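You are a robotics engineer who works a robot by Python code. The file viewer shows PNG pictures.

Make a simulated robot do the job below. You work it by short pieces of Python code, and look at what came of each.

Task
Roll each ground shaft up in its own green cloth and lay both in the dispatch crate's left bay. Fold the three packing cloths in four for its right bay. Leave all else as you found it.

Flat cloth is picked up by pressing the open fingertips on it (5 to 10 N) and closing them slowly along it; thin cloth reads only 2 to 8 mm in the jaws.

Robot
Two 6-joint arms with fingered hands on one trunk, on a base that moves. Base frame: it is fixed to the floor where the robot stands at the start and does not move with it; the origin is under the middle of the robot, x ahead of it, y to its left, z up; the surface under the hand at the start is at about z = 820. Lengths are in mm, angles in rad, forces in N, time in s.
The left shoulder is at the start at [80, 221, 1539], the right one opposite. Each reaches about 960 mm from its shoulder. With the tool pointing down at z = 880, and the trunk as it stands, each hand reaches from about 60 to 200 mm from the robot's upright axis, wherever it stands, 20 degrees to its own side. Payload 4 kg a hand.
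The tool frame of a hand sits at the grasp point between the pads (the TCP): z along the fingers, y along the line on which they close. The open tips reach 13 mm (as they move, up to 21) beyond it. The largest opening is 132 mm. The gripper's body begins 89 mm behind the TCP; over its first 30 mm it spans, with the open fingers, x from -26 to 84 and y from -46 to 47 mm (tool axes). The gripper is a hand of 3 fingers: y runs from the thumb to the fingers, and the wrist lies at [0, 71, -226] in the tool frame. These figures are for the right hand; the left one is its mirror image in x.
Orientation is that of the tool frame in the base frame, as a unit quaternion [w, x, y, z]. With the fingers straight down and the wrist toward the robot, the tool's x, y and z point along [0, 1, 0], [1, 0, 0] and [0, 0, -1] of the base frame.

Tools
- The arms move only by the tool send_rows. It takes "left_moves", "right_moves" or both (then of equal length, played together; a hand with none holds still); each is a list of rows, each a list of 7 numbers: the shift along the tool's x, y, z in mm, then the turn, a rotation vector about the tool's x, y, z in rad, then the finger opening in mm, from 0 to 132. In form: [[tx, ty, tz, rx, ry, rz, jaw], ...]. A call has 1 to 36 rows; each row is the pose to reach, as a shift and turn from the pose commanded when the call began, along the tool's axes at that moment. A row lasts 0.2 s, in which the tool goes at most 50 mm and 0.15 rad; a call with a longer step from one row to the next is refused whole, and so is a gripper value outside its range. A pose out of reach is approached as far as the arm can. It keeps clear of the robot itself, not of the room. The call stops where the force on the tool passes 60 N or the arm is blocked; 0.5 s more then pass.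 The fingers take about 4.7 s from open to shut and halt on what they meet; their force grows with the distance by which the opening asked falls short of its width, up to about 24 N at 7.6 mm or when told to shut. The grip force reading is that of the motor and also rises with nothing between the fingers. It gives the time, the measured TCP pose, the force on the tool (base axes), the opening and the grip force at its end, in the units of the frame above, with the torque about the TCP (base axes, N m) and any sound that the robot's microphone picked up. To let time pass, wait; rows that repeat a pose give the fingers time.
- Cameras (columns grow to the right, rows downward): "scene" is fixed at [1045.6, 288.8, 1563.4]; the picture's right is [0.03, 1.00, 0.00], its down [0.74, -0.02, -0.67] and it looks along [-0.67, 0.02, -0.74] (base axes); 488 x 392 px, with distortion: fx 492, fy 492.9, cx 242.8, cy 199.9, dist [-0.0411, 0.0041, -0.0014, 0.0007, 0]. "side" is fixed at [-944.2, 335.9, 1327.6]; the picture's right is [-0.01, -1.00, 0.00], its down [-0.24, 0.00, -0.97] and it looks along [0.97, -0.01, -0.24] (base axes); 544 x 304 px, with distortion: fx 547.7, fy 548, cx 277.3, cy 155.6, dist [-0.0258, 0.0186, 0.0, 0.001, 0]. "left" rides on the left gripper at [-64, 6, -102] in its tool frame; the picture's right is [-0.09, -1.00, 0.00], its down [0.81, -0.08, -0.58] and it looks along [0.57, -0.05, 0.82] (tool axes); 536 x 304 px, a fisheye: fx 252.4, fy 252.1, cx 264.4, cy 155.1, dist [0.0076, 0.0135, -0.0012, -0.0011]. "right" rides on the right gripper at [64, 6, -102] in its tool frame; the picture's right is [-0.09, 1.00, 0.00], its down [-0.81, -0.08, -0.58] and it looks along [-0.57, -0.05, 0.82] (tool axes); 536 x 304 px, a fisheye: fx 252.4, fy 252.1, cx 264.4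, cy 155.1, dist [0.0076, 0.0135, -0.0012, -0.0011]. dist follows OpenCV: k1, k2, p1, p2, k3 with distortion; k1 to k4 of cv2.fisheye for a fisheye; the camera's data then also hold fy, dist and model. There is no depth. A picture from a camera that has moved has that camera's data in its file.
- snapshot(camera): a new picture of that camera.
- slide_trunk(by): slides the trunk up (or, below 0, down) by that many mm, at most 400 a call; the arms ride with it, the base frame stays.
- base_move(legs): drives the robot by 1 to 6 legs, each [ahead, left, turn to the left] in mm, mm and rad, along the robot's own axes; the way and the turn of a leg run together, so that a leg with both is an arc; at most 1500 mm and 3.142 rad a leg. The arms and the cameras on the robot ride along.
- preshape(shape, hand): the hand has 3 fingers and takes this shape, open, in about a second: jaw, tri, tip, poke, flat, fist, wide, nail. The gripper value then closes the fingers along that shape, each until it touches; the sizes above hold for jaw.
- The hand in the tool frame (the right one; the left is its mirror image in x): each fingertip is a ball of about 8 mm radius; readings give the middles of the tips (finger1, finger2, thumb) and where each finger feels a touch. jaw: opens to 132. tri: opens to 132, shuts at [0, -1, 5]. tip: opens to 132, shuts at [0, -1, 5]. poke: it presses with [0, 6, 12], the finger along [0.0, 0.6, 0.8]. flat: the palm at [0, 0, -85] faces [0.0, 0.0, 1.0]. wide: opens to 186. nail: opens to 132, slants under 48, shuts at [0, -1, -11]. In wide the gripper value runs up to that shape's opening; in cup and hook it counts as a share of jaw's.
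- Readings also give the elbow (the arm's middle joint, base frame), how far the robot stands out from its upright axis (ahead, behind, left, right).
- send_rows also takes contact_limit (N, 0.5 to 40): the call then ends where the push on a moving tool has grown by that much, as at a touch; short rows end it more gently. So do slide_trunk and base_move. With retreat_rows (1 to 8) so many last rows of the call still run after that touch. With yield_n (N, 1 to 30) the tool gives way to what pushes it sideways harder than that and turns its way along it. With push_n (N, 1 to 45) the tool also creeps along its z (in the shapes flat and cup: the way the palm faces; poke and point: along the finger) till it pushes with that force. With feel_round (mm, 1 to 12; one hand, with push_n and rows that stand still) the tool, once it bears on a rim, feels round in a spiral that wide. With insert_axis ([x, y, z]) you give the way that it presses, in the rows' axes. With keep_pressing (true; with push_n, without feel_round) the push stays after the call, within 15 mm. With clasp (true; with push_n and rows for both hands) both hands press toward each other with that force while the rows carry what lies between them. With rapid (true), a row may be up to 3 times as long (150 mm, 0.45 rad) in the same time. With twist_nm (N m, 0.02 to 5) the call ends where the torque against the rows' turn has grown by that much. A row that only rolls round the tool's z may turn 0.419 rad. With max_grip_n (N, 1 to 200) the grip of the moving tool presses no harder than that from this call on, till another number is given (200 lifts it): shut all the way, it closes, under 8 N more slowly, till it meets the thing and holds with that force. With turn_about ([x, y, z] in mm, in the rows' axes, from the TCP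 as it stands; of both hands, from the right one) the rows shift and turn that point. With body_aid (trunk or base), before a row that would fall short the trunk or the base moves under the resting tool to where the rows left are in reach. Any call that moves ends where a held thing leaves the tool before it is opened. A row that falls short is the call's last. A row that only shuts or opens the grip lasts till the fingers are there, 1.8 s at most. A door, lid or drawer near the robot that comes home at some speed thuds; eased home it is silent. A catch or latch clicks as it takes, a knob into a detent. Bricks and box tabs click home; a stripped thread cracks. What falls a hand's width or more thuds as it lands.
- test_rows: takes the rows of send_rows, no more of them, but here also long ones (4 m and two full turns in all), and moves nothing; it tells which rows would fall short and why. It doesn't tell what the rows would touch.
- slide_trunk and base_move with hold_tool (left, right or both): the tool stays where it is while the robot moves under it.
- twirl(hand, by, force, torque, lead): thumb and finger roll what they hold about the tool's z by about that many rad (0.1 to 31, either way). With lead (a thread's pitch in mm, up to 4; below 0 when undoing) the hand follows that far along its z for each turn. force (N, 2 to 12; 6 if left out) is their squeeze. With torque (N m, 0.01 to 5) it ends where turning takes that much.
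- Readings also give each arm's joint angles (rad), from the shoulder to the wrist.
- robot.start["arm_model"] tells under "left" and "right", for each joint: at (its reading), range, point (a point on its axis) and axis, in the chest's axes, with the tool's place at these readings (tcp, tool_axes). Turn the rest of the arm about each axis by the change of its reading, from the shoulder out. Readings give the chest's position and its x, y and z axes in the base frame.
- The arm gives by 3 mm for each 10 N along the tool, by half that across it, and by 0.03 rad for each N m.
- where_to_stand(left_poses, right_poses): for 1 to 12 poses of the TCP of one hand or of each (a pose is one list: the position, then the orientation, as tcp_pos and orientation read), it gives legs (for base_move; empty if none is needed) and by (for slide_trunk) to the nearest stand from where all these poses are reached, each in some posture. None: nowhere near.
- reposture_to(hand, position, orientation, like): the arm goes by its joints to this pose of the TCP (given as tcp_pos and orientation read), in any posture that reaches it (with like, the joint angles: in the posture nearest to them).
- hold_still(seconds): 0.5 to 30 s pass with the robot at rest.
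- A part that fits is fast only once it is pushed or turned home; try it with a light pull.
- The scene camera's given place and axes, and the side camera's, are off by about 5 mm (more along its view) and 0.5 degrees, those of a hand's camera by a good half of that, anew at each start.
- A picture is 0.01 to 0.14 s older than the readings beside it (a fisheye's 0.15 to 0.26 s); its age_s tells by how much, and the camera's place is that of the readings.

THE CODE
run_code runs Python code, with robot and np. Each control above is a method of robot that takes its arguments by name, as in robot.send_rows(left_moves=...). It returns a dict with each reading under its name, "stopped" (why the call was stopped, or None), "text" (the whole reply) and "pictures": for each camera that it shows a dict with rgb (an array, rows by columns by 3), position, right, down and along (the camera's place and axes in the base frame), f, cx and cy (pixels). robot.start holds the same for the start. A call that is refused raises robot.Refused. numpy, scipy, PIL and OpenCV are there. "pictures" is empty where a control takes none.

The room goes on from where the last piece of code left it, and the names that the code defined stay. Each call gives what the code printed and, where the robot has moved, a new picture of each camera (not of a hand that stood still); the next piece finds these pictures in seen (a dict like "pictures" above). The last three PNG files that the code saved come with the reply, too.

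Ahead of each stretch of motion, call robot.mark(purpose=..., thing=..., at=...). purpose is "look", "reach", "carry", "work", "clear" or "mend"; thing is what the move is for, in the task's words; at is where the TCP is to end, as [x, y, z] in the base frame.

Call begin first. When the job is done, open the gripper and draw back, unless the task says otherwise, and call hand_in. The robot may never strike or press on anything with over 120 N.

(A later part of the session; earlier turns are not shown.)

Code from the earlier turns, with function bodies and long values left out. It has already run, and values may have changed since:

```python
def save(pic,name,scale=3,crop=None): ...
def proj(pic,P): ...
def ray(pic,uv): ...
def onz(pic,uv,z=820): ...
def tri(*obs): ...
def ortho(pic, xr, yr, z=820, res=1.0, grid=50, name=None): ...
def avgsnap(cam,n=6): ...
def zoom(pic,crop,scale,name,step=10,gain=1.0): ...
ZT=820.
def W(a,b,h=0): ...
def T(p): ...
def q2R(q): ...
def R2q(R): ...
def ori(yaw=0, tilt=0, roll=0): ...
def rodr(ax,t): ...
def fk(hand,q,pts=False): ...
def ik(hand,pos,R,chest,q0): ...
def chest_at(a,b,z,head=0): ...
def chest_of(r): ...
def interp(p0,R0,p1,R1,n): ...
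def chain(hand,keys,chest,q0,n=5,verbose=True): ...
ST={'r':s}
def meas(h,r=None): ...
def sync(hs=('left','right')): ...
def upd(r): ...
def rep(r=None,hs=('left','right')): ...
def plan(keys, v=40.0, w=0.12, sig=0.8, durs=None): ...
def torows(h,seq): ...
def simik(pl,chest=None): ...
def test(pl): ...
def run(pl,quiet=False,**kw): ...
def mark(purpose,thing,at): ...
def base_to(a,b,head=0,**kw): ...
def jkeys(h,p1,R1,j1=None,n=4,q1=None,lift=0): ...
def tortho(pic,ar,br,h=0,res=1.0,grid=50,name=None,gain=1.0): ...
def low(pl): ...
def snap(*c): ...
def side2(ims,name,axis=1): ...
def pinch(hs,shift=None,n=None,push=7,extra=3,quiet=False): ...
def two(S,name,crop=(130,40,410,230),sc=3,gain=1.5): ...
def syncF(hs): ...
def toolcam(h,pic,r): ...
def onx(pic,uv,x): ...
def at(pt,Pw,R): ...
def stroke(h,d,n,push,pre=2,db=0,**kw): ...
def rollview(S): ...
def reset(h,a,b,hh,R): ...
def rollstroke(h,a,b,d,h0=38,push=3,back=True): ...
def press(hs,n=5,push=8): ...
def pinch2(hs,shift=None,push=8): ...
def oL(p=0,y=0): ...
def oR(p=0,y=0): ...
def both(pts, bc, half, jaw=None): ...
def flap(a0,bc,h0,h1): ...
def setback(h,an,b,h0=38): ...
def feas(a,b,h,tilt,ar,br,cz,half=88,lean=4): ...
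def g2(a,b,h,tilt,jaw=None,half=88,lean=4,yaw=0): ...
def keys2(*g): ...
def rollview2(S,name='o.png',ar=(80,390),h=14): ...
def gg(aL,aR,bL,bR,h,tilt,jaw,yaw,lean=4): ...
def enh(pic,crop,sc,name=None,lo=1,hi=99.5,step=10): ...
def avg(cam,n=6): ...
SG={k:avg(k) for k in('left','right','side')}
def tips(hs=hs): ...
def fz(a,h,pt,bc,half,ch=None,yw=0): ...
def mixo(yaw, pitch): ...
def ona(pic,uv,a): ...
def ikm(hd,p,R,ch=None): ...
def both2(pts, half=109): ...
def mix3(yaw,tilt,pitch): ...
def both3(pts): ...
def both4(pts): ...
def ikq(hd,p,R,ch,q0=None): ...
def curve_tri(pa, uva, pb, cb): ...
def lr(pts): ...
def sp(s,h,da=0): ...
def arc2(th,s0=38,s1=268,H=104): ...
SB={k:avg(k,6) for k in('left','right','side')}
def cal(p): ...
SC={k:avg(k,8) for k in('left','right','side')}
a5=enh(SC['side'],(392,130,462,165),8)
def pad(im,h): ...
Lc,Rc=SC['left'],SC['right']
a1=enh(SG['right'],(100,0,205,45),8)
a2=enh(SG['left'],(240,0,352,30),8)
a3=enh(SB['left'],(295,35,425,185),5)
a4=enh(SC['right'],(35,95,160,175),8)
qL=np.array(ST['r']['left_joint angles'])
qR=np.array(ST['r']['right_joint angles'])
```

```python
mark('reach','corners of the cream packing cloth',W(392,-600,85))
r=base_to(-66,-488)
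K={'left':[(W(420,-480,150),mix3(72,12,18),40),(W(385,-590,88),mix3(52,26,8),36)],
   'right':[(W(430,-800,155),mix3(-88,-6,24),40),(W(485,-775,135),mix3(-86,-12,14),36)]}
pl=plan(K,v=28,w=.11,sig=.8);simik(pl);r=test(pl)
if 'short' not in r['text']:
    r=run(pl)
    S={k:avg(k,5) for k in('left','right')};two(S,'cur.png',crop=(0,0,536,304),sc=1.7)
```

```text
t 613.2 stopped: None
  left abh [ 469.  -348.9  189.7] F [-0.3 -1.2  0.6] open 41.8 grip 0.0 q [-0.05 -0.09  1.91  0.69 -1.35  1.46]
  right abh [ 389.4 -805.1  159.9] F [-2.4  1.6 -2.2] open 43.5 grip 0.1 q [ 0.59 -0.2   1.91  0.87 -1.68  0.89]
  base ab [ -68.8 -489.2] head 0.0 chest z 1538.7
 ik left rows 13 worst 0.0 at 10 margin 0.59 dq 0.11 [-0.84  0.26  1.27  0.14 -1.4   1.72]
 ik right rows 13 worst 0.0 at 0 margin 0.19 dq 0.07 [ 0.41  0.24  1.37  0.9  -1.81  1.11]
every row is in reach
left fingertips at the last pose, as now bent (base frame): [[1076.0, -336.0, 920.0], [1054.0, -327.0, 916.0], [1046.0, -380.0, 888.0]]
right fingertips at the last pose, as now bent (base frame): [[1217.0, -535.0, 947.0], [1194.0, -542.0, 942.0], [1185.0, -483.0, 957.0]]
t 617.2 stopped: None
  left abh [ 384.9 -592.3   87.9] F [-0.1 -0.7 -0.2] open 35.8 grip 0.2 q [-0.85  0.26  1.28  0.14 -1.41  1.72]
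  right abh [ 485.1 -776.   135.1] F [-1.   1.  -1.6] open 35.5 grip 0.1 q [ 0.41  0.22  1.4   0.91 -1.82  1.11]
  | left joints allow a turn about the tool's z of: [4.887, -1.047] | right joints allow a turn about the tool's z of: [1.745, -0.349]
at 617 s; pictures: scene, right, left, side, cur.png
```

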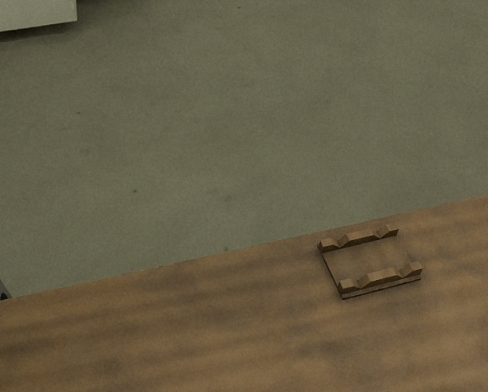

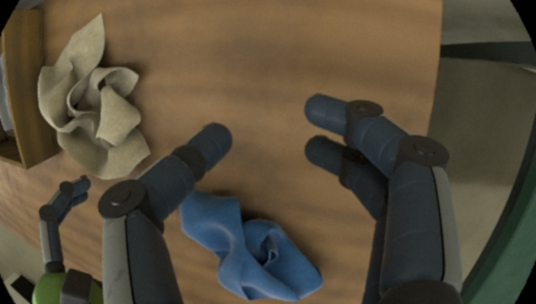

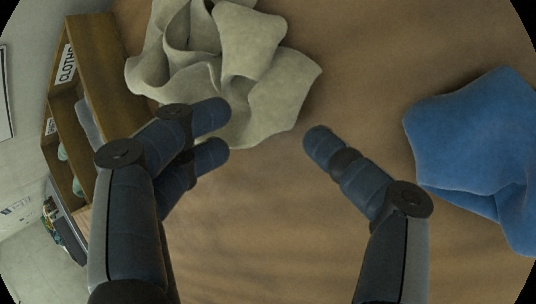

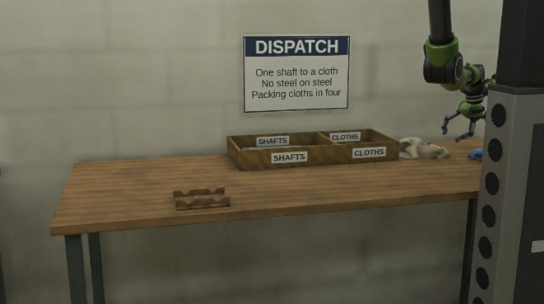

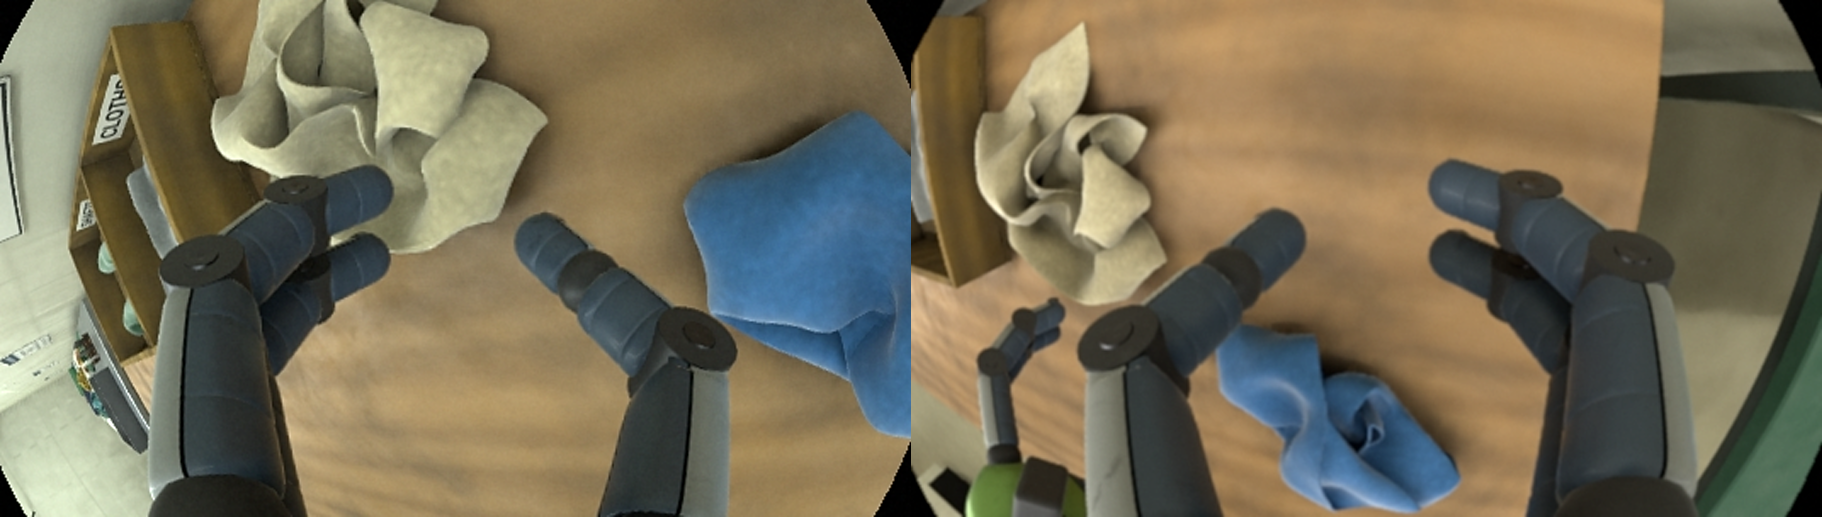

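```python
SD={k:avg(k,8) for k in('left','right')}
side2([enh(SD['left'],(190,0,340,160),6),enh(SD['right'],(60,50,170,190),6.857)[:960]],'z.png')
side2([pad(enh(SD['right'],(170,180,330,304),6),800),pad(enh(SD['left'],(395,55,536,265),3.8),800)],'z2.png')
```

```text
at 617 s; pictures: z.png, z2.png
```

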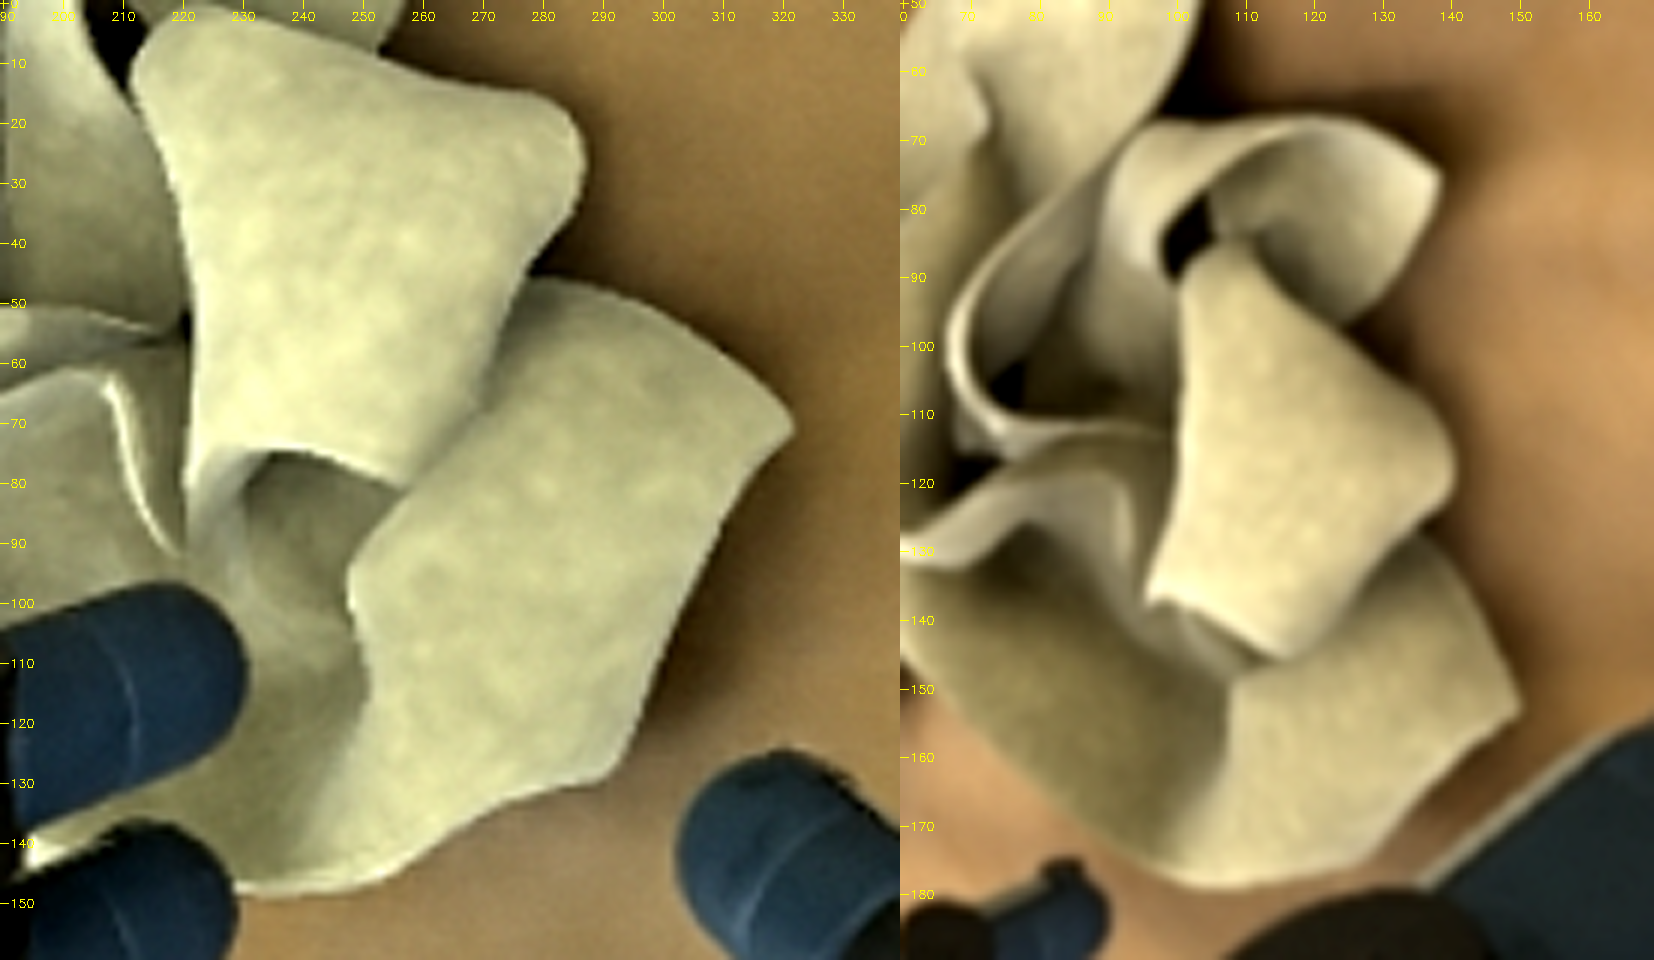

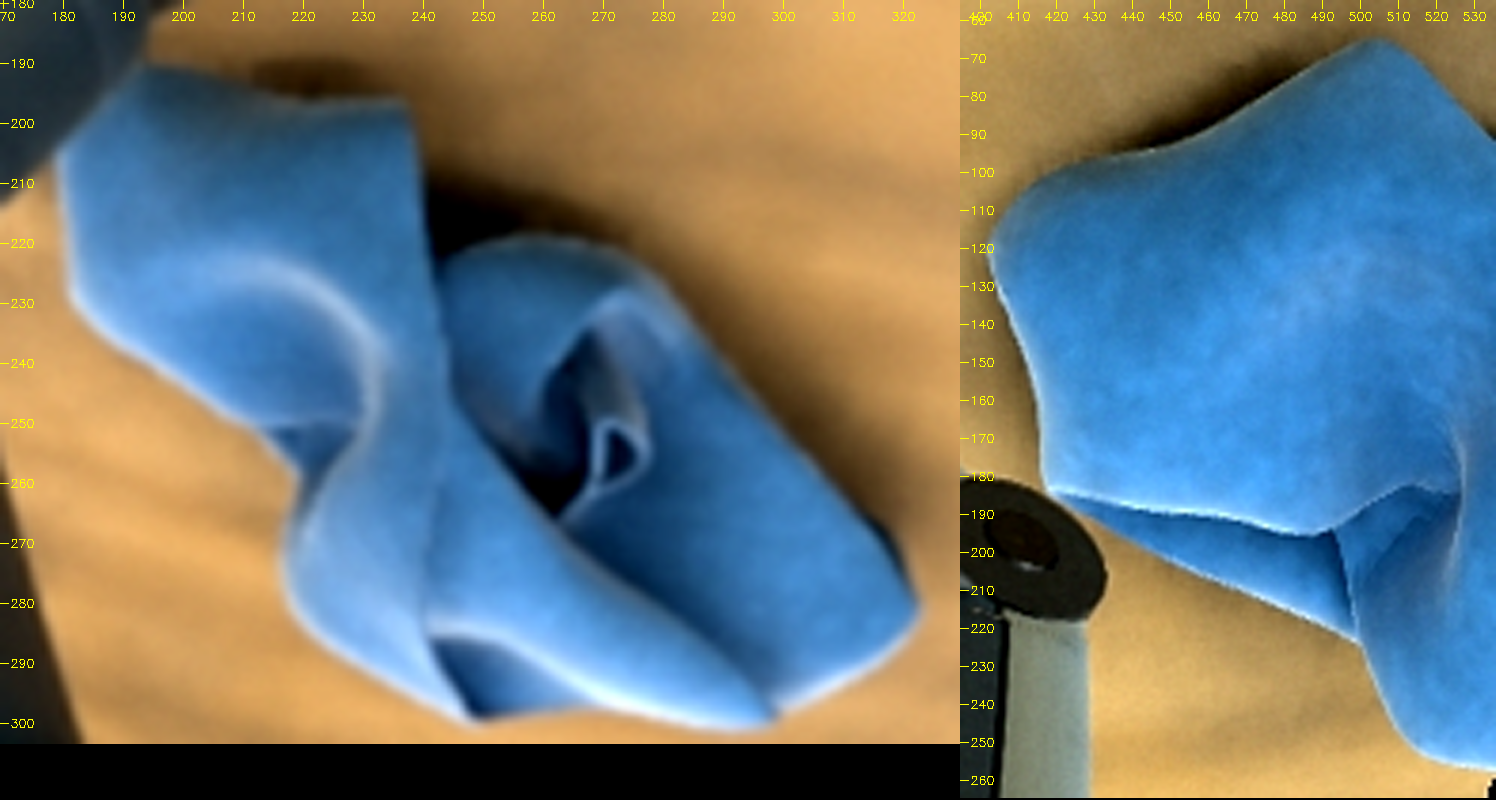

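```python
Ld,Rd=SD['left'],SD['right']
p,e=tri((Ld,(321.5,71)),(Rd,(150,153)));print('K3',T(p).round(1),e)
e1=[(150,153),(143,158),(135,166),(127,175),(105,179)];e2=[(150,153),(147,143),(142,133),(136,127)]
for u in((313,79),(306,93),(298,112),(291,128)): print('e1',u,curve_tri(Ld,u,Rd,e1))
for u in((313,61),(302,53),(290,47),(280,46)): print('e2',u,curve_tri(Ld,u,Rd,e2))
for ul,ur in(((248,97),(108,150)),((287,25),(140.5,118)),((256,80),(116,145))):
    p,e=tri((Ld,ul),(Rd,ur));print(ul,T(p).round(1),e)
p,e=tri((Rd,(138,76)),(Lc,(470,129)),(Rc,(146,50)));print('K2',T(p).round(1),e)
```

```text
K3 [ 409.9 -603.9    6.4] [2.2, 2.2]
e1 (313, 79) (array([ 406.1, -593. ,   -4.3]), [0.0, 0.0], array([150., 153.]))
e1 (306, 93) (array([ 398.3, -580.5,   -8.9]), [0.1, 0.1], array([145.6, 156.2]))
e1 (298, 112) (array([ 385.4, -560.4,  -21.4]), [0.0, 0.0], array([141.3, 159.7]))
e1 (291, 128) (array([ 373.5, -544.7,  -25.3]), [0.0, 0.0], array([136.3, 164.7]))
e2 (313, 61) (array([ 417.2, -604.4,   10.6]), [0.0, 0.0], array([149.1, 149.8]))
e2 (302, 53) (array([ 426.8, -597.6,    6.1]), [0.1, 0.1], array([145.9, 140.9]))
e2 (290, 47) (array([ 435.8, -589.8,    2.9]), [0.1, 0.1], array([142., 133.]))
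e2 (280, 46) (array([ 440.7, -581.9,    1.6]), [0.0, 0.0], array([137.6, 128.6]))
(248, 97) [ 415.3 -546.7   24.8] [2.8, 2.8]
(287, 25) [ 454.3 -593.3    3.1] [2.7, 2.7]
(256, 80) [ 423.3 -560.3   22.8] [1.3, 1.3]
K2 [ 509.3 -607.2   20.4] [0.5, 0.2, 0.5]
at 617 s; pictures: none, as the robot has not moved
```

```python
p,e=tri((Ld,(321.5,71)),(Rd,(150,153)),(Rc,(151,131)),(SG['right'],(196,4.5)),(SG['left'],(344,8)));print('K3',T(p).round(1),e)
eg=[(196,4.5),(188,9),(180,15),(172,22),(163,27)];el=[(344,8),(336,10),(328,14.5),(320,18),(310,18)]
for u in((321.5,71),(313,79),(306,93),(298,112),(291,128)): print('e1',u,curve_tri(Ld,u,SG['right'],eg)[:2],curve_tri(Ld,u,SG['left'],el)[:2])
for u in((313,61),(302,53),(290,47)): print('e2',u,curve_tri(Ld,u,Rc,[(151,131),(147,122),(142,113),(135,108)])[:2])
tips(['left'])
```

```text
K3 [ 411.  -604.5    8.6] [3.2, 1.5, 1.5, 3.0, 2.2]
e1 (321.5, 71) (array([ 407.9, -606.5,   15.1]), [1.8, 1.8]) (array([ 408.9, -605.2,    7.1]), [0.7, 0.7])
e1 (313, 79) (array([ 405.3, -600.5,   16.1]), [0.1, 0.1]) (array([ 405.7, -596.8,    6.2]), [0.1, 0.1])
e1 (306, 93) (array([ 398.1, -592.5,   19.1]), [0.0, 0.0]) (array([ 398.2, -589. ,   11. ]), [0.0, 0.0])
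e1 (298, 112) (array([ 387.9, -581.5,   21.1]), [0.1, 0.1]) (array([ 387.5, -577.5,   13. ]), [0.0, 0.0])
e1 (291, 128) (array([ 378.9, -571.5,   21.9]), [0.1, 0.1]) (array([ 378. , -566.9,   14.1]), [0.0, 0.0])
e2 (313, 61) (array([ 417. , -604.6,   11.6]), [0.1, 0.1])
e2 (302, 53) (array([ 426.7, -597.9,    6.6]), [0.1, 0.1])
e2 (290, 47) (array([ 437.3, -587. ,   -4. ]), [0.1, 0.1])
   left [array([ 408.6, -579.6,   98.7]), array([ 390.8, -564.2,   96.8]), array([ 372.7, -609.8,   70.3])]
at 617 s; pictures: none, as the robot has not moved
```

```python
def thumb_at(P,R,op):
    y=-(op/2+8.5) if op>8 else -6.0;z=np.interp(op,[0,8,30,60],[0,0,3.6,4.2])
    return P-R@np.array([0,y,z])
def along(p2,yaw,d,h): return W(p2[0]+d*np.cos(np.radians(yaw)),p2[1]+d*np.sin(np.radians(yaw)),h)
Rg=ori(44,40);E=(398.5,-589)
K=[(thumb_at(along(E,44,-22,30),Rg,30),Rg,30),(thumb_at(along(E,44,-14,10),Rg,30),Rg,30),(thumb_at(along(E,44,10,9.5),Rg,30),Rg,30)]
pl=plan({'left':K},v=[14,7,5],w=.09,sig=.5);simik(pl);r=test(pl)
if 'short' not in r['text']:
    mark('reach','near corner of the cream packing cloth',K[-1][0])
    r=run(pl);tips(['left'])
    S={k:avg(k,3) for k in('left','right')};side2([enh(S['left'],(140,0,400,220),4),enh(S['right'],(20,90,190,240),5.867)[:880]],'z.png')
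```

```text
ik left rows 13 worst 0.0 at 10 margin 0.61 dq 0.11 [-0.83  0.42  0.82  0.   -1.24  1.59]
every row is in reach
left fingertips at the last pose, as now bent (base frame): [[1104.0, -319.0, 860.0], [1084.0, -305.0, 861.0], [1071.0, -347.0, 827.0]]
t 620.3 stopped: None
  left abh [ 417.  -573.9   27.7] F [-0.4 -2.6  1.8] open 30.2 grip 0.1 q [-0.84  0.41  0.84 -0.   -1.25  1.6 ]
  | left_touch: [-, -, [2.7, -25.9, 14.1]] | left joints allow a turn about the tool's z of: [0.524, -1.047]
   left [array([ 440.5, -567.6,   38.1]), array([ 423.8, -550.3,   39. ]), array([ 405.3, -585.6,    9.6])]
at 620 s; pictures: scene, left, side
```

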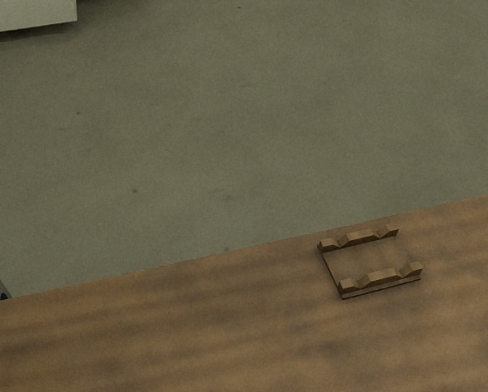

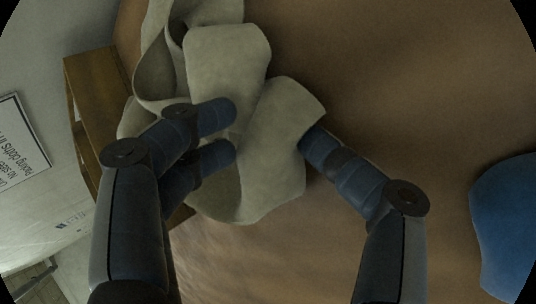

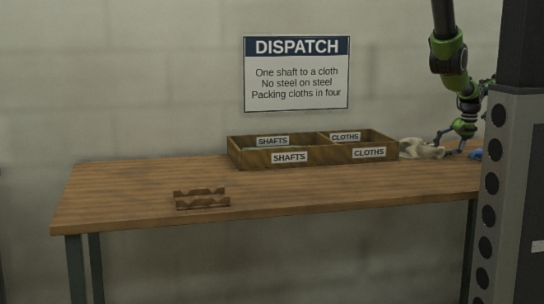

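```python
S={k:avg(k,3) for k in('left','right')}
side2([enh(S['left'],(140,0,400,220),4),pad(enh(S['right'],(20,90,190,240),5),880)],'z3.png')
```

```text
at 620 s; pictures: z3.png
```

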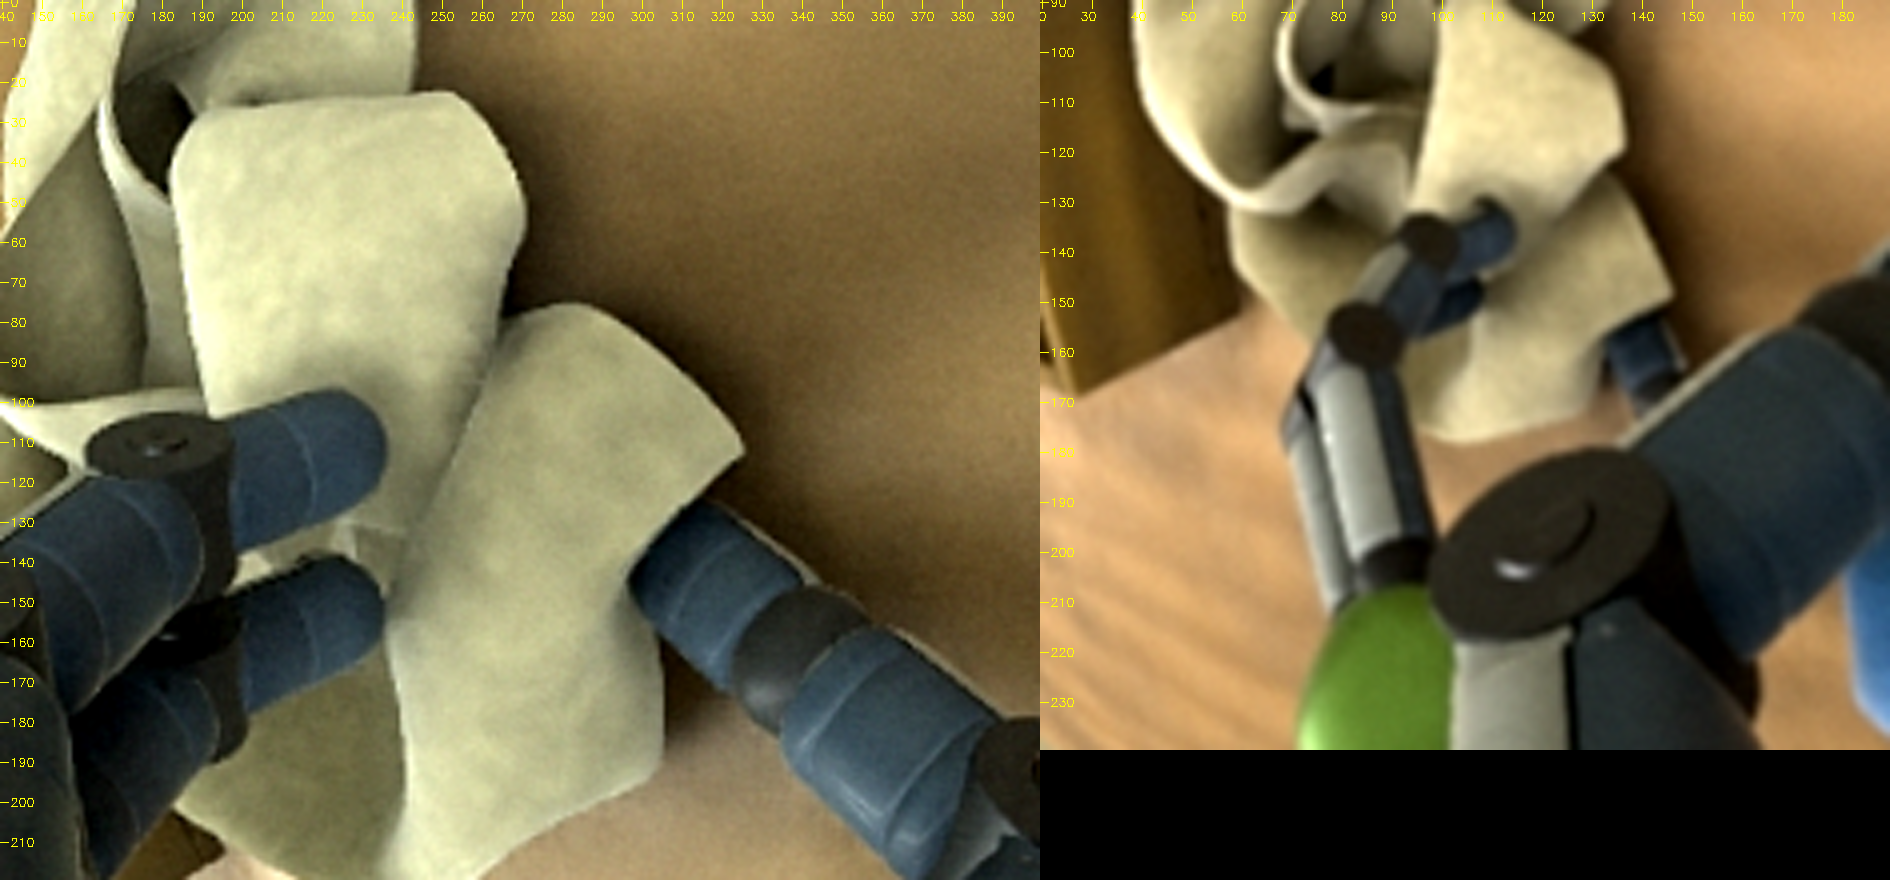

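```python
K=[(thumb_at(along(E,44,17,15),Rg,21),Rg,21),(thumb_at(along(E,44,19,22),Rg,9),Rg,9),(thumb_at(along(E,44,19,24),Rg,0),Rg,0)]
pl=plan({'left':K},durs=[3,3,2],sig=0);pl['left']+=pl['left'][-1:]*2
r=run(pl);print(r['left_fingertips'])
S={k:avg(k,3) for k in('left','right')}
side2([enh(S['left'],(140,0,400,220),4),pad(enh(S['right'],(20,50,190,220),5),880)],'z3.png')
```

```text
t 622.7 stopped: None
  left abh [ 415.6 -574.9   27.6] F [-0.3 -1.3  0. ] open 6.0 grip 23.9 q [-0.84  0.41  0.84 -0.   -1.25  1.61]
  | left_mean force: [0.45, -1.5, 0.0] | right_mean force: [-1.31, 0.66, -1.69] | left joints allow a turn about the tool's z of: [0.524, -1.047]
[[-11.4, 6.7, 3.0], [13.0, 6.7, 2.6], [0.5, -5.0, 0.2]]
at 623 s; pictures: scene, left, side, z3.png
```

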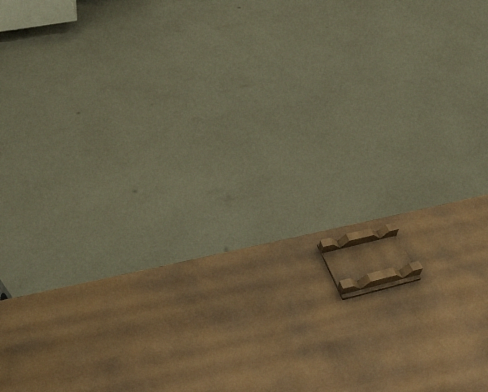

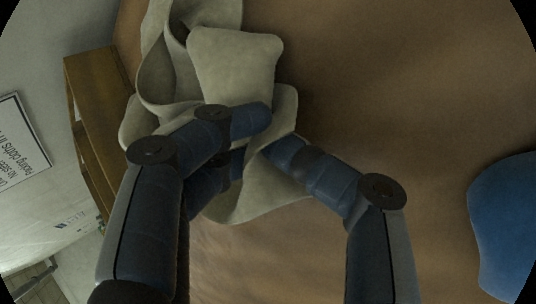

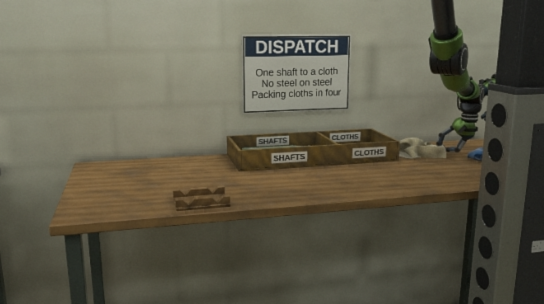

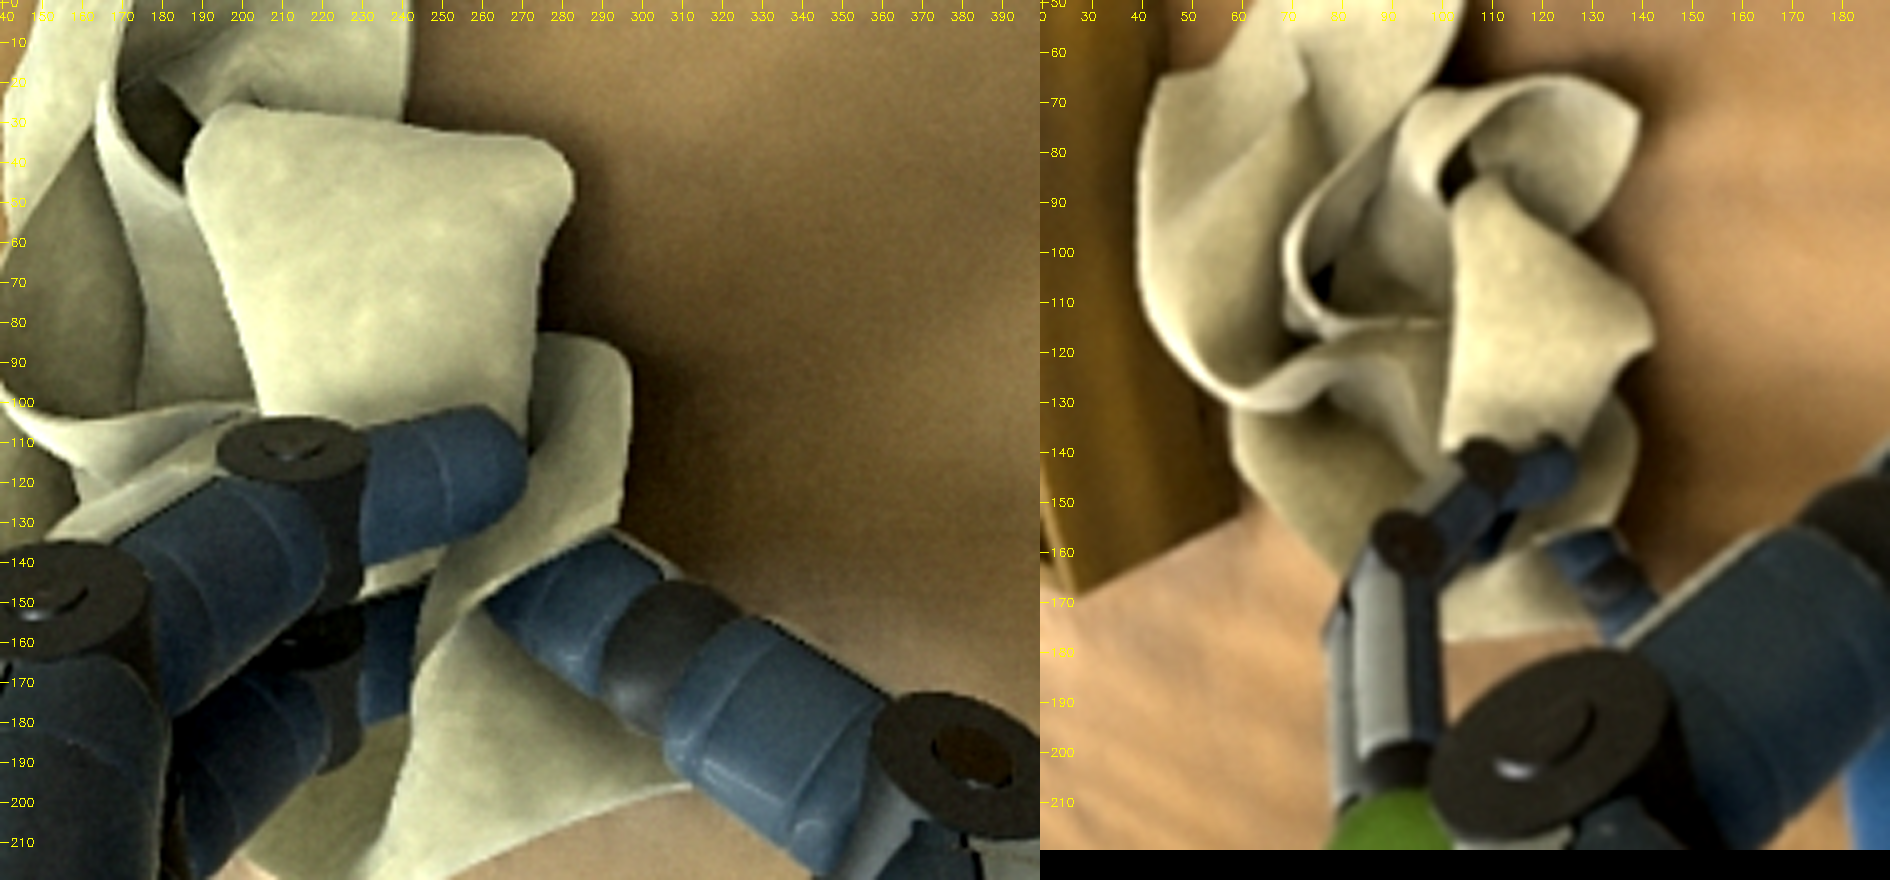

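```python
K={'left':[(W(395,-575,50),ori(38,40),0),(W(315,-535,62),ori(12,42),0)],
   'right':[(W(490,-745,120),mix3(-86,-12,12),34),(W(500,-660,85),mix3(-84,-12,8),32)]}
pl=plan(K,v=[10,16],w=.11,sig=.7);simik(pl);r=test(pl)
if 'short' not in r['text']:
    mark('reach','far corner of the cream packing cloth',W(500,-660,85))
    r=run(pl);print(r['left_fingertips'])
    S={k:avg(k,5) for k in('left','right')};two(S,'cur.png',crop=(0,0,536,304),sc=1.7)
```

```text
ik left rows 12 worst 0.0 at 0 margin 0.53 dq 0.09 [-0.95 -0.06  1.55 -0.03 -1.47  1.16]
 ik right rows 12 worst 0.0 at 1 margin 0.2 dq 0.03 [ 0.14  0.27  1.18  0.89 -1.6   1.22]
every row is in reach
left fingertips at the last pose, as now bent (base frame): [[985.0, -328.0, 884.0], [974.0, -306.0, 884.0], [970.0, -322.0, 879.0]]
right fingertips at the last pose, as now bent (base frame): [[1203.0, -416.0, 897.0], [1181.0, -424.0, 893.0], [1174.0, -373.0, 906.0]]
t 625.8 stopped: None
  left abh [ 314.7 -537.3   62.6] F [ 0.7 -1.7 -0.2] open 5.8 grip 23.7 q [-0.97 -0.06  1.55 -0.03 -1.48  1.18]
  right abh [ 500.  -660.2   84.7] F [-0.7  0.4 -1.1] open 33.0 grip 0.1 q [ 0.15  0.26  1.19  0.89 -1.61  1.22]
  | left joints allow a turn about the tool's z of: [4.538, -1.396] | right joints allow a turn about the tool's z of: [1.571, -1.222]
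[[-11.4, 6.7, 3.0], [13.0, 6.7, 2.6], [0.1, -3.9, 0.7]]
at 626 s; pictures: scene, right, left, side, cur.png
```

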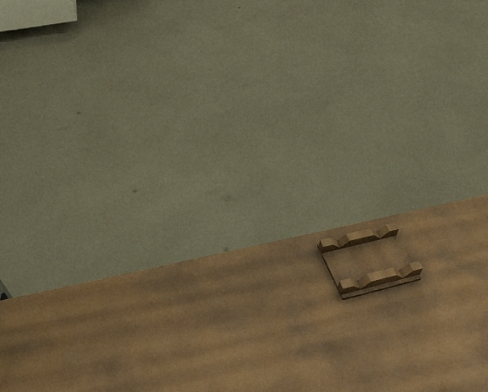

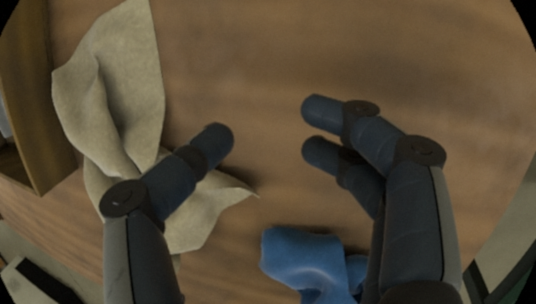

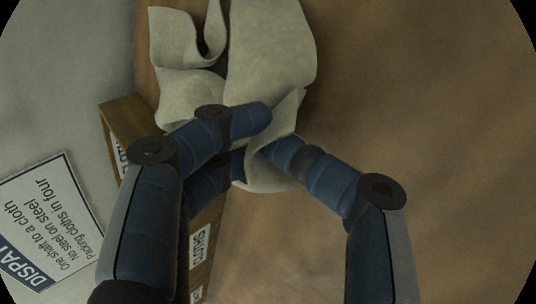

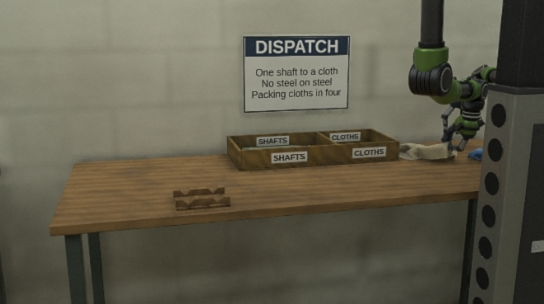

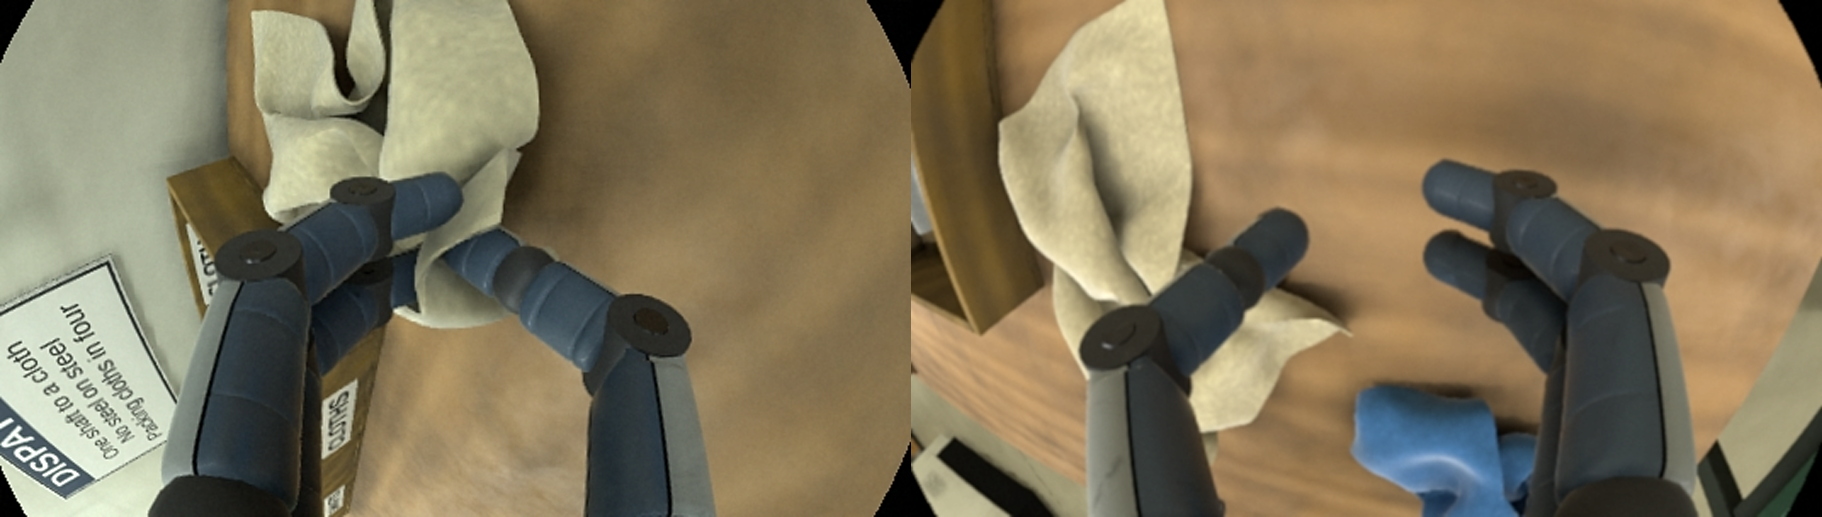

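```python
SE={k:avg(k,6) for k in('left','right','side')}
side2([enh(SE['right'],(130,130,300,280),6),pad(enh(SE['side'],(395,125,485,170),9,step=5),900)],'z3.png')
for h_ in(5,15,25,35): print(h_,T(onz(SE['right'],(260,197),ZT+h_)).round(1),proj(cal(SE['side']),onz(SE['right'],(260,197),ZT+h_)).round(1),proj(SE['left'],onz(SE['right'],(260,197),ZT+h_)).round(1))
```

```text
5 [ 402.3 -642.2    5. ] [458.9 153.8] [266.6 -77.6]
15 [ 410.3 -644.3   15. ] [458.4 150.8] [248.6 -84.6]
25 [ 418.3 -646.4   25. ] [458.  147.8] [230.2 -91. ]
35 [ 426.3 -648.5   35. ] [457.5 144.8] [211.5 -96.7]
at 626 s; pictures: z3.png
```

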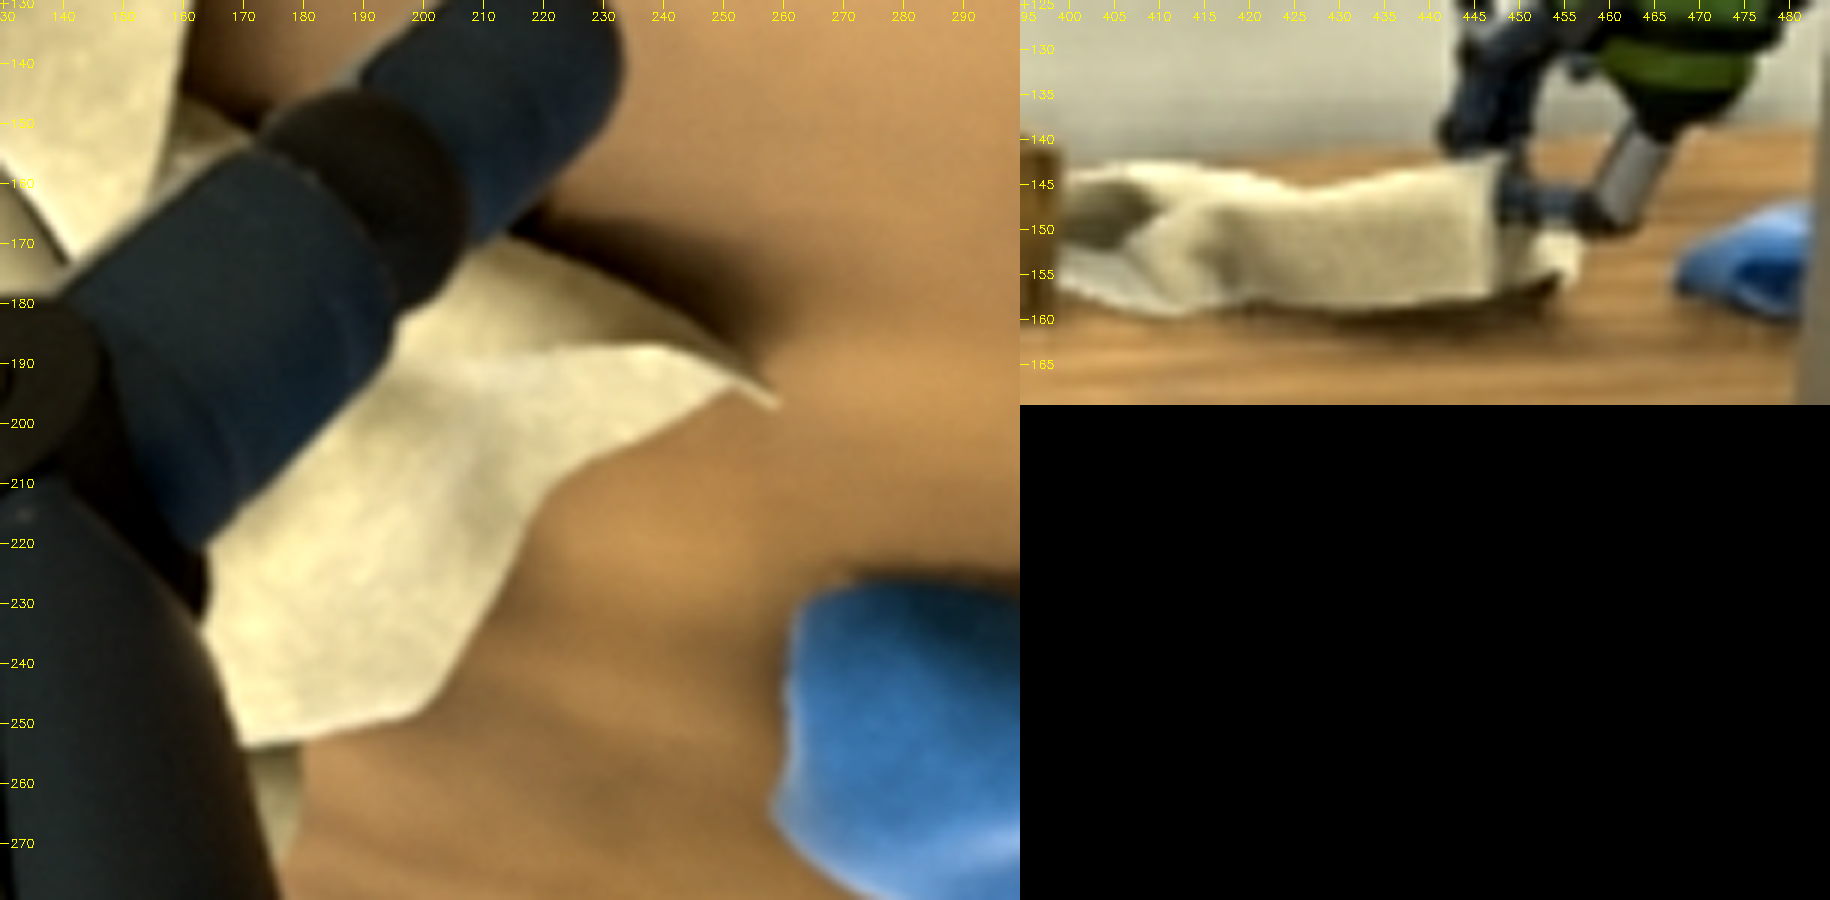

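```python
k=jkeys('right',W(412,-685,72),ori(8,18),30,n=4,lift=12)
print([T(x[0]).round(0) for x in k])
pl=plan({'right':k},v=25,w=.125,sig=.7);simik(pl);r=test(pl)
if 'short' not in r['text']:
    r=run(pl)
    SF={k:avg(k,6) for k in('left','right')};two(SF,'cur.png',crop=(0,0,536,304),sc=1.7)
    enh(SF['right'],(150,0,400,170),5,'z3.png')
```

```text
[array([ 486., -670.,   80.]), array([ 469., -676.,   79.]), array([ 444., -680.,   76.]), array([ 412., -685.,   72.])]
 ik right rows 16 worst 0.0 at 14 margin 0.05 dq 0.1 [-0.06  0.04  1.53 -0.03 -1.96 -0.09]
every row is in reach
right fingertips at the last pose, as now bent (base frame): [[1121.0, -422.0, 894.0], [1130.0, -445.0, 894.0], [1081.0, -451.0, 880.0]]
t 629.8 stopped: None
  right abh [ 412.4 -685.8   72.3] F [-1.2  1.1 -2.1] open 31.5 grip 0.0 q [-0.05  0.04  1.54 -0.04 -1.96 -0.09]
  | right joints allow a turn about the tool's z of: [2.967, -2.793]
at 630 s; pictures: scene, right, side, cur.png, z3.png
```

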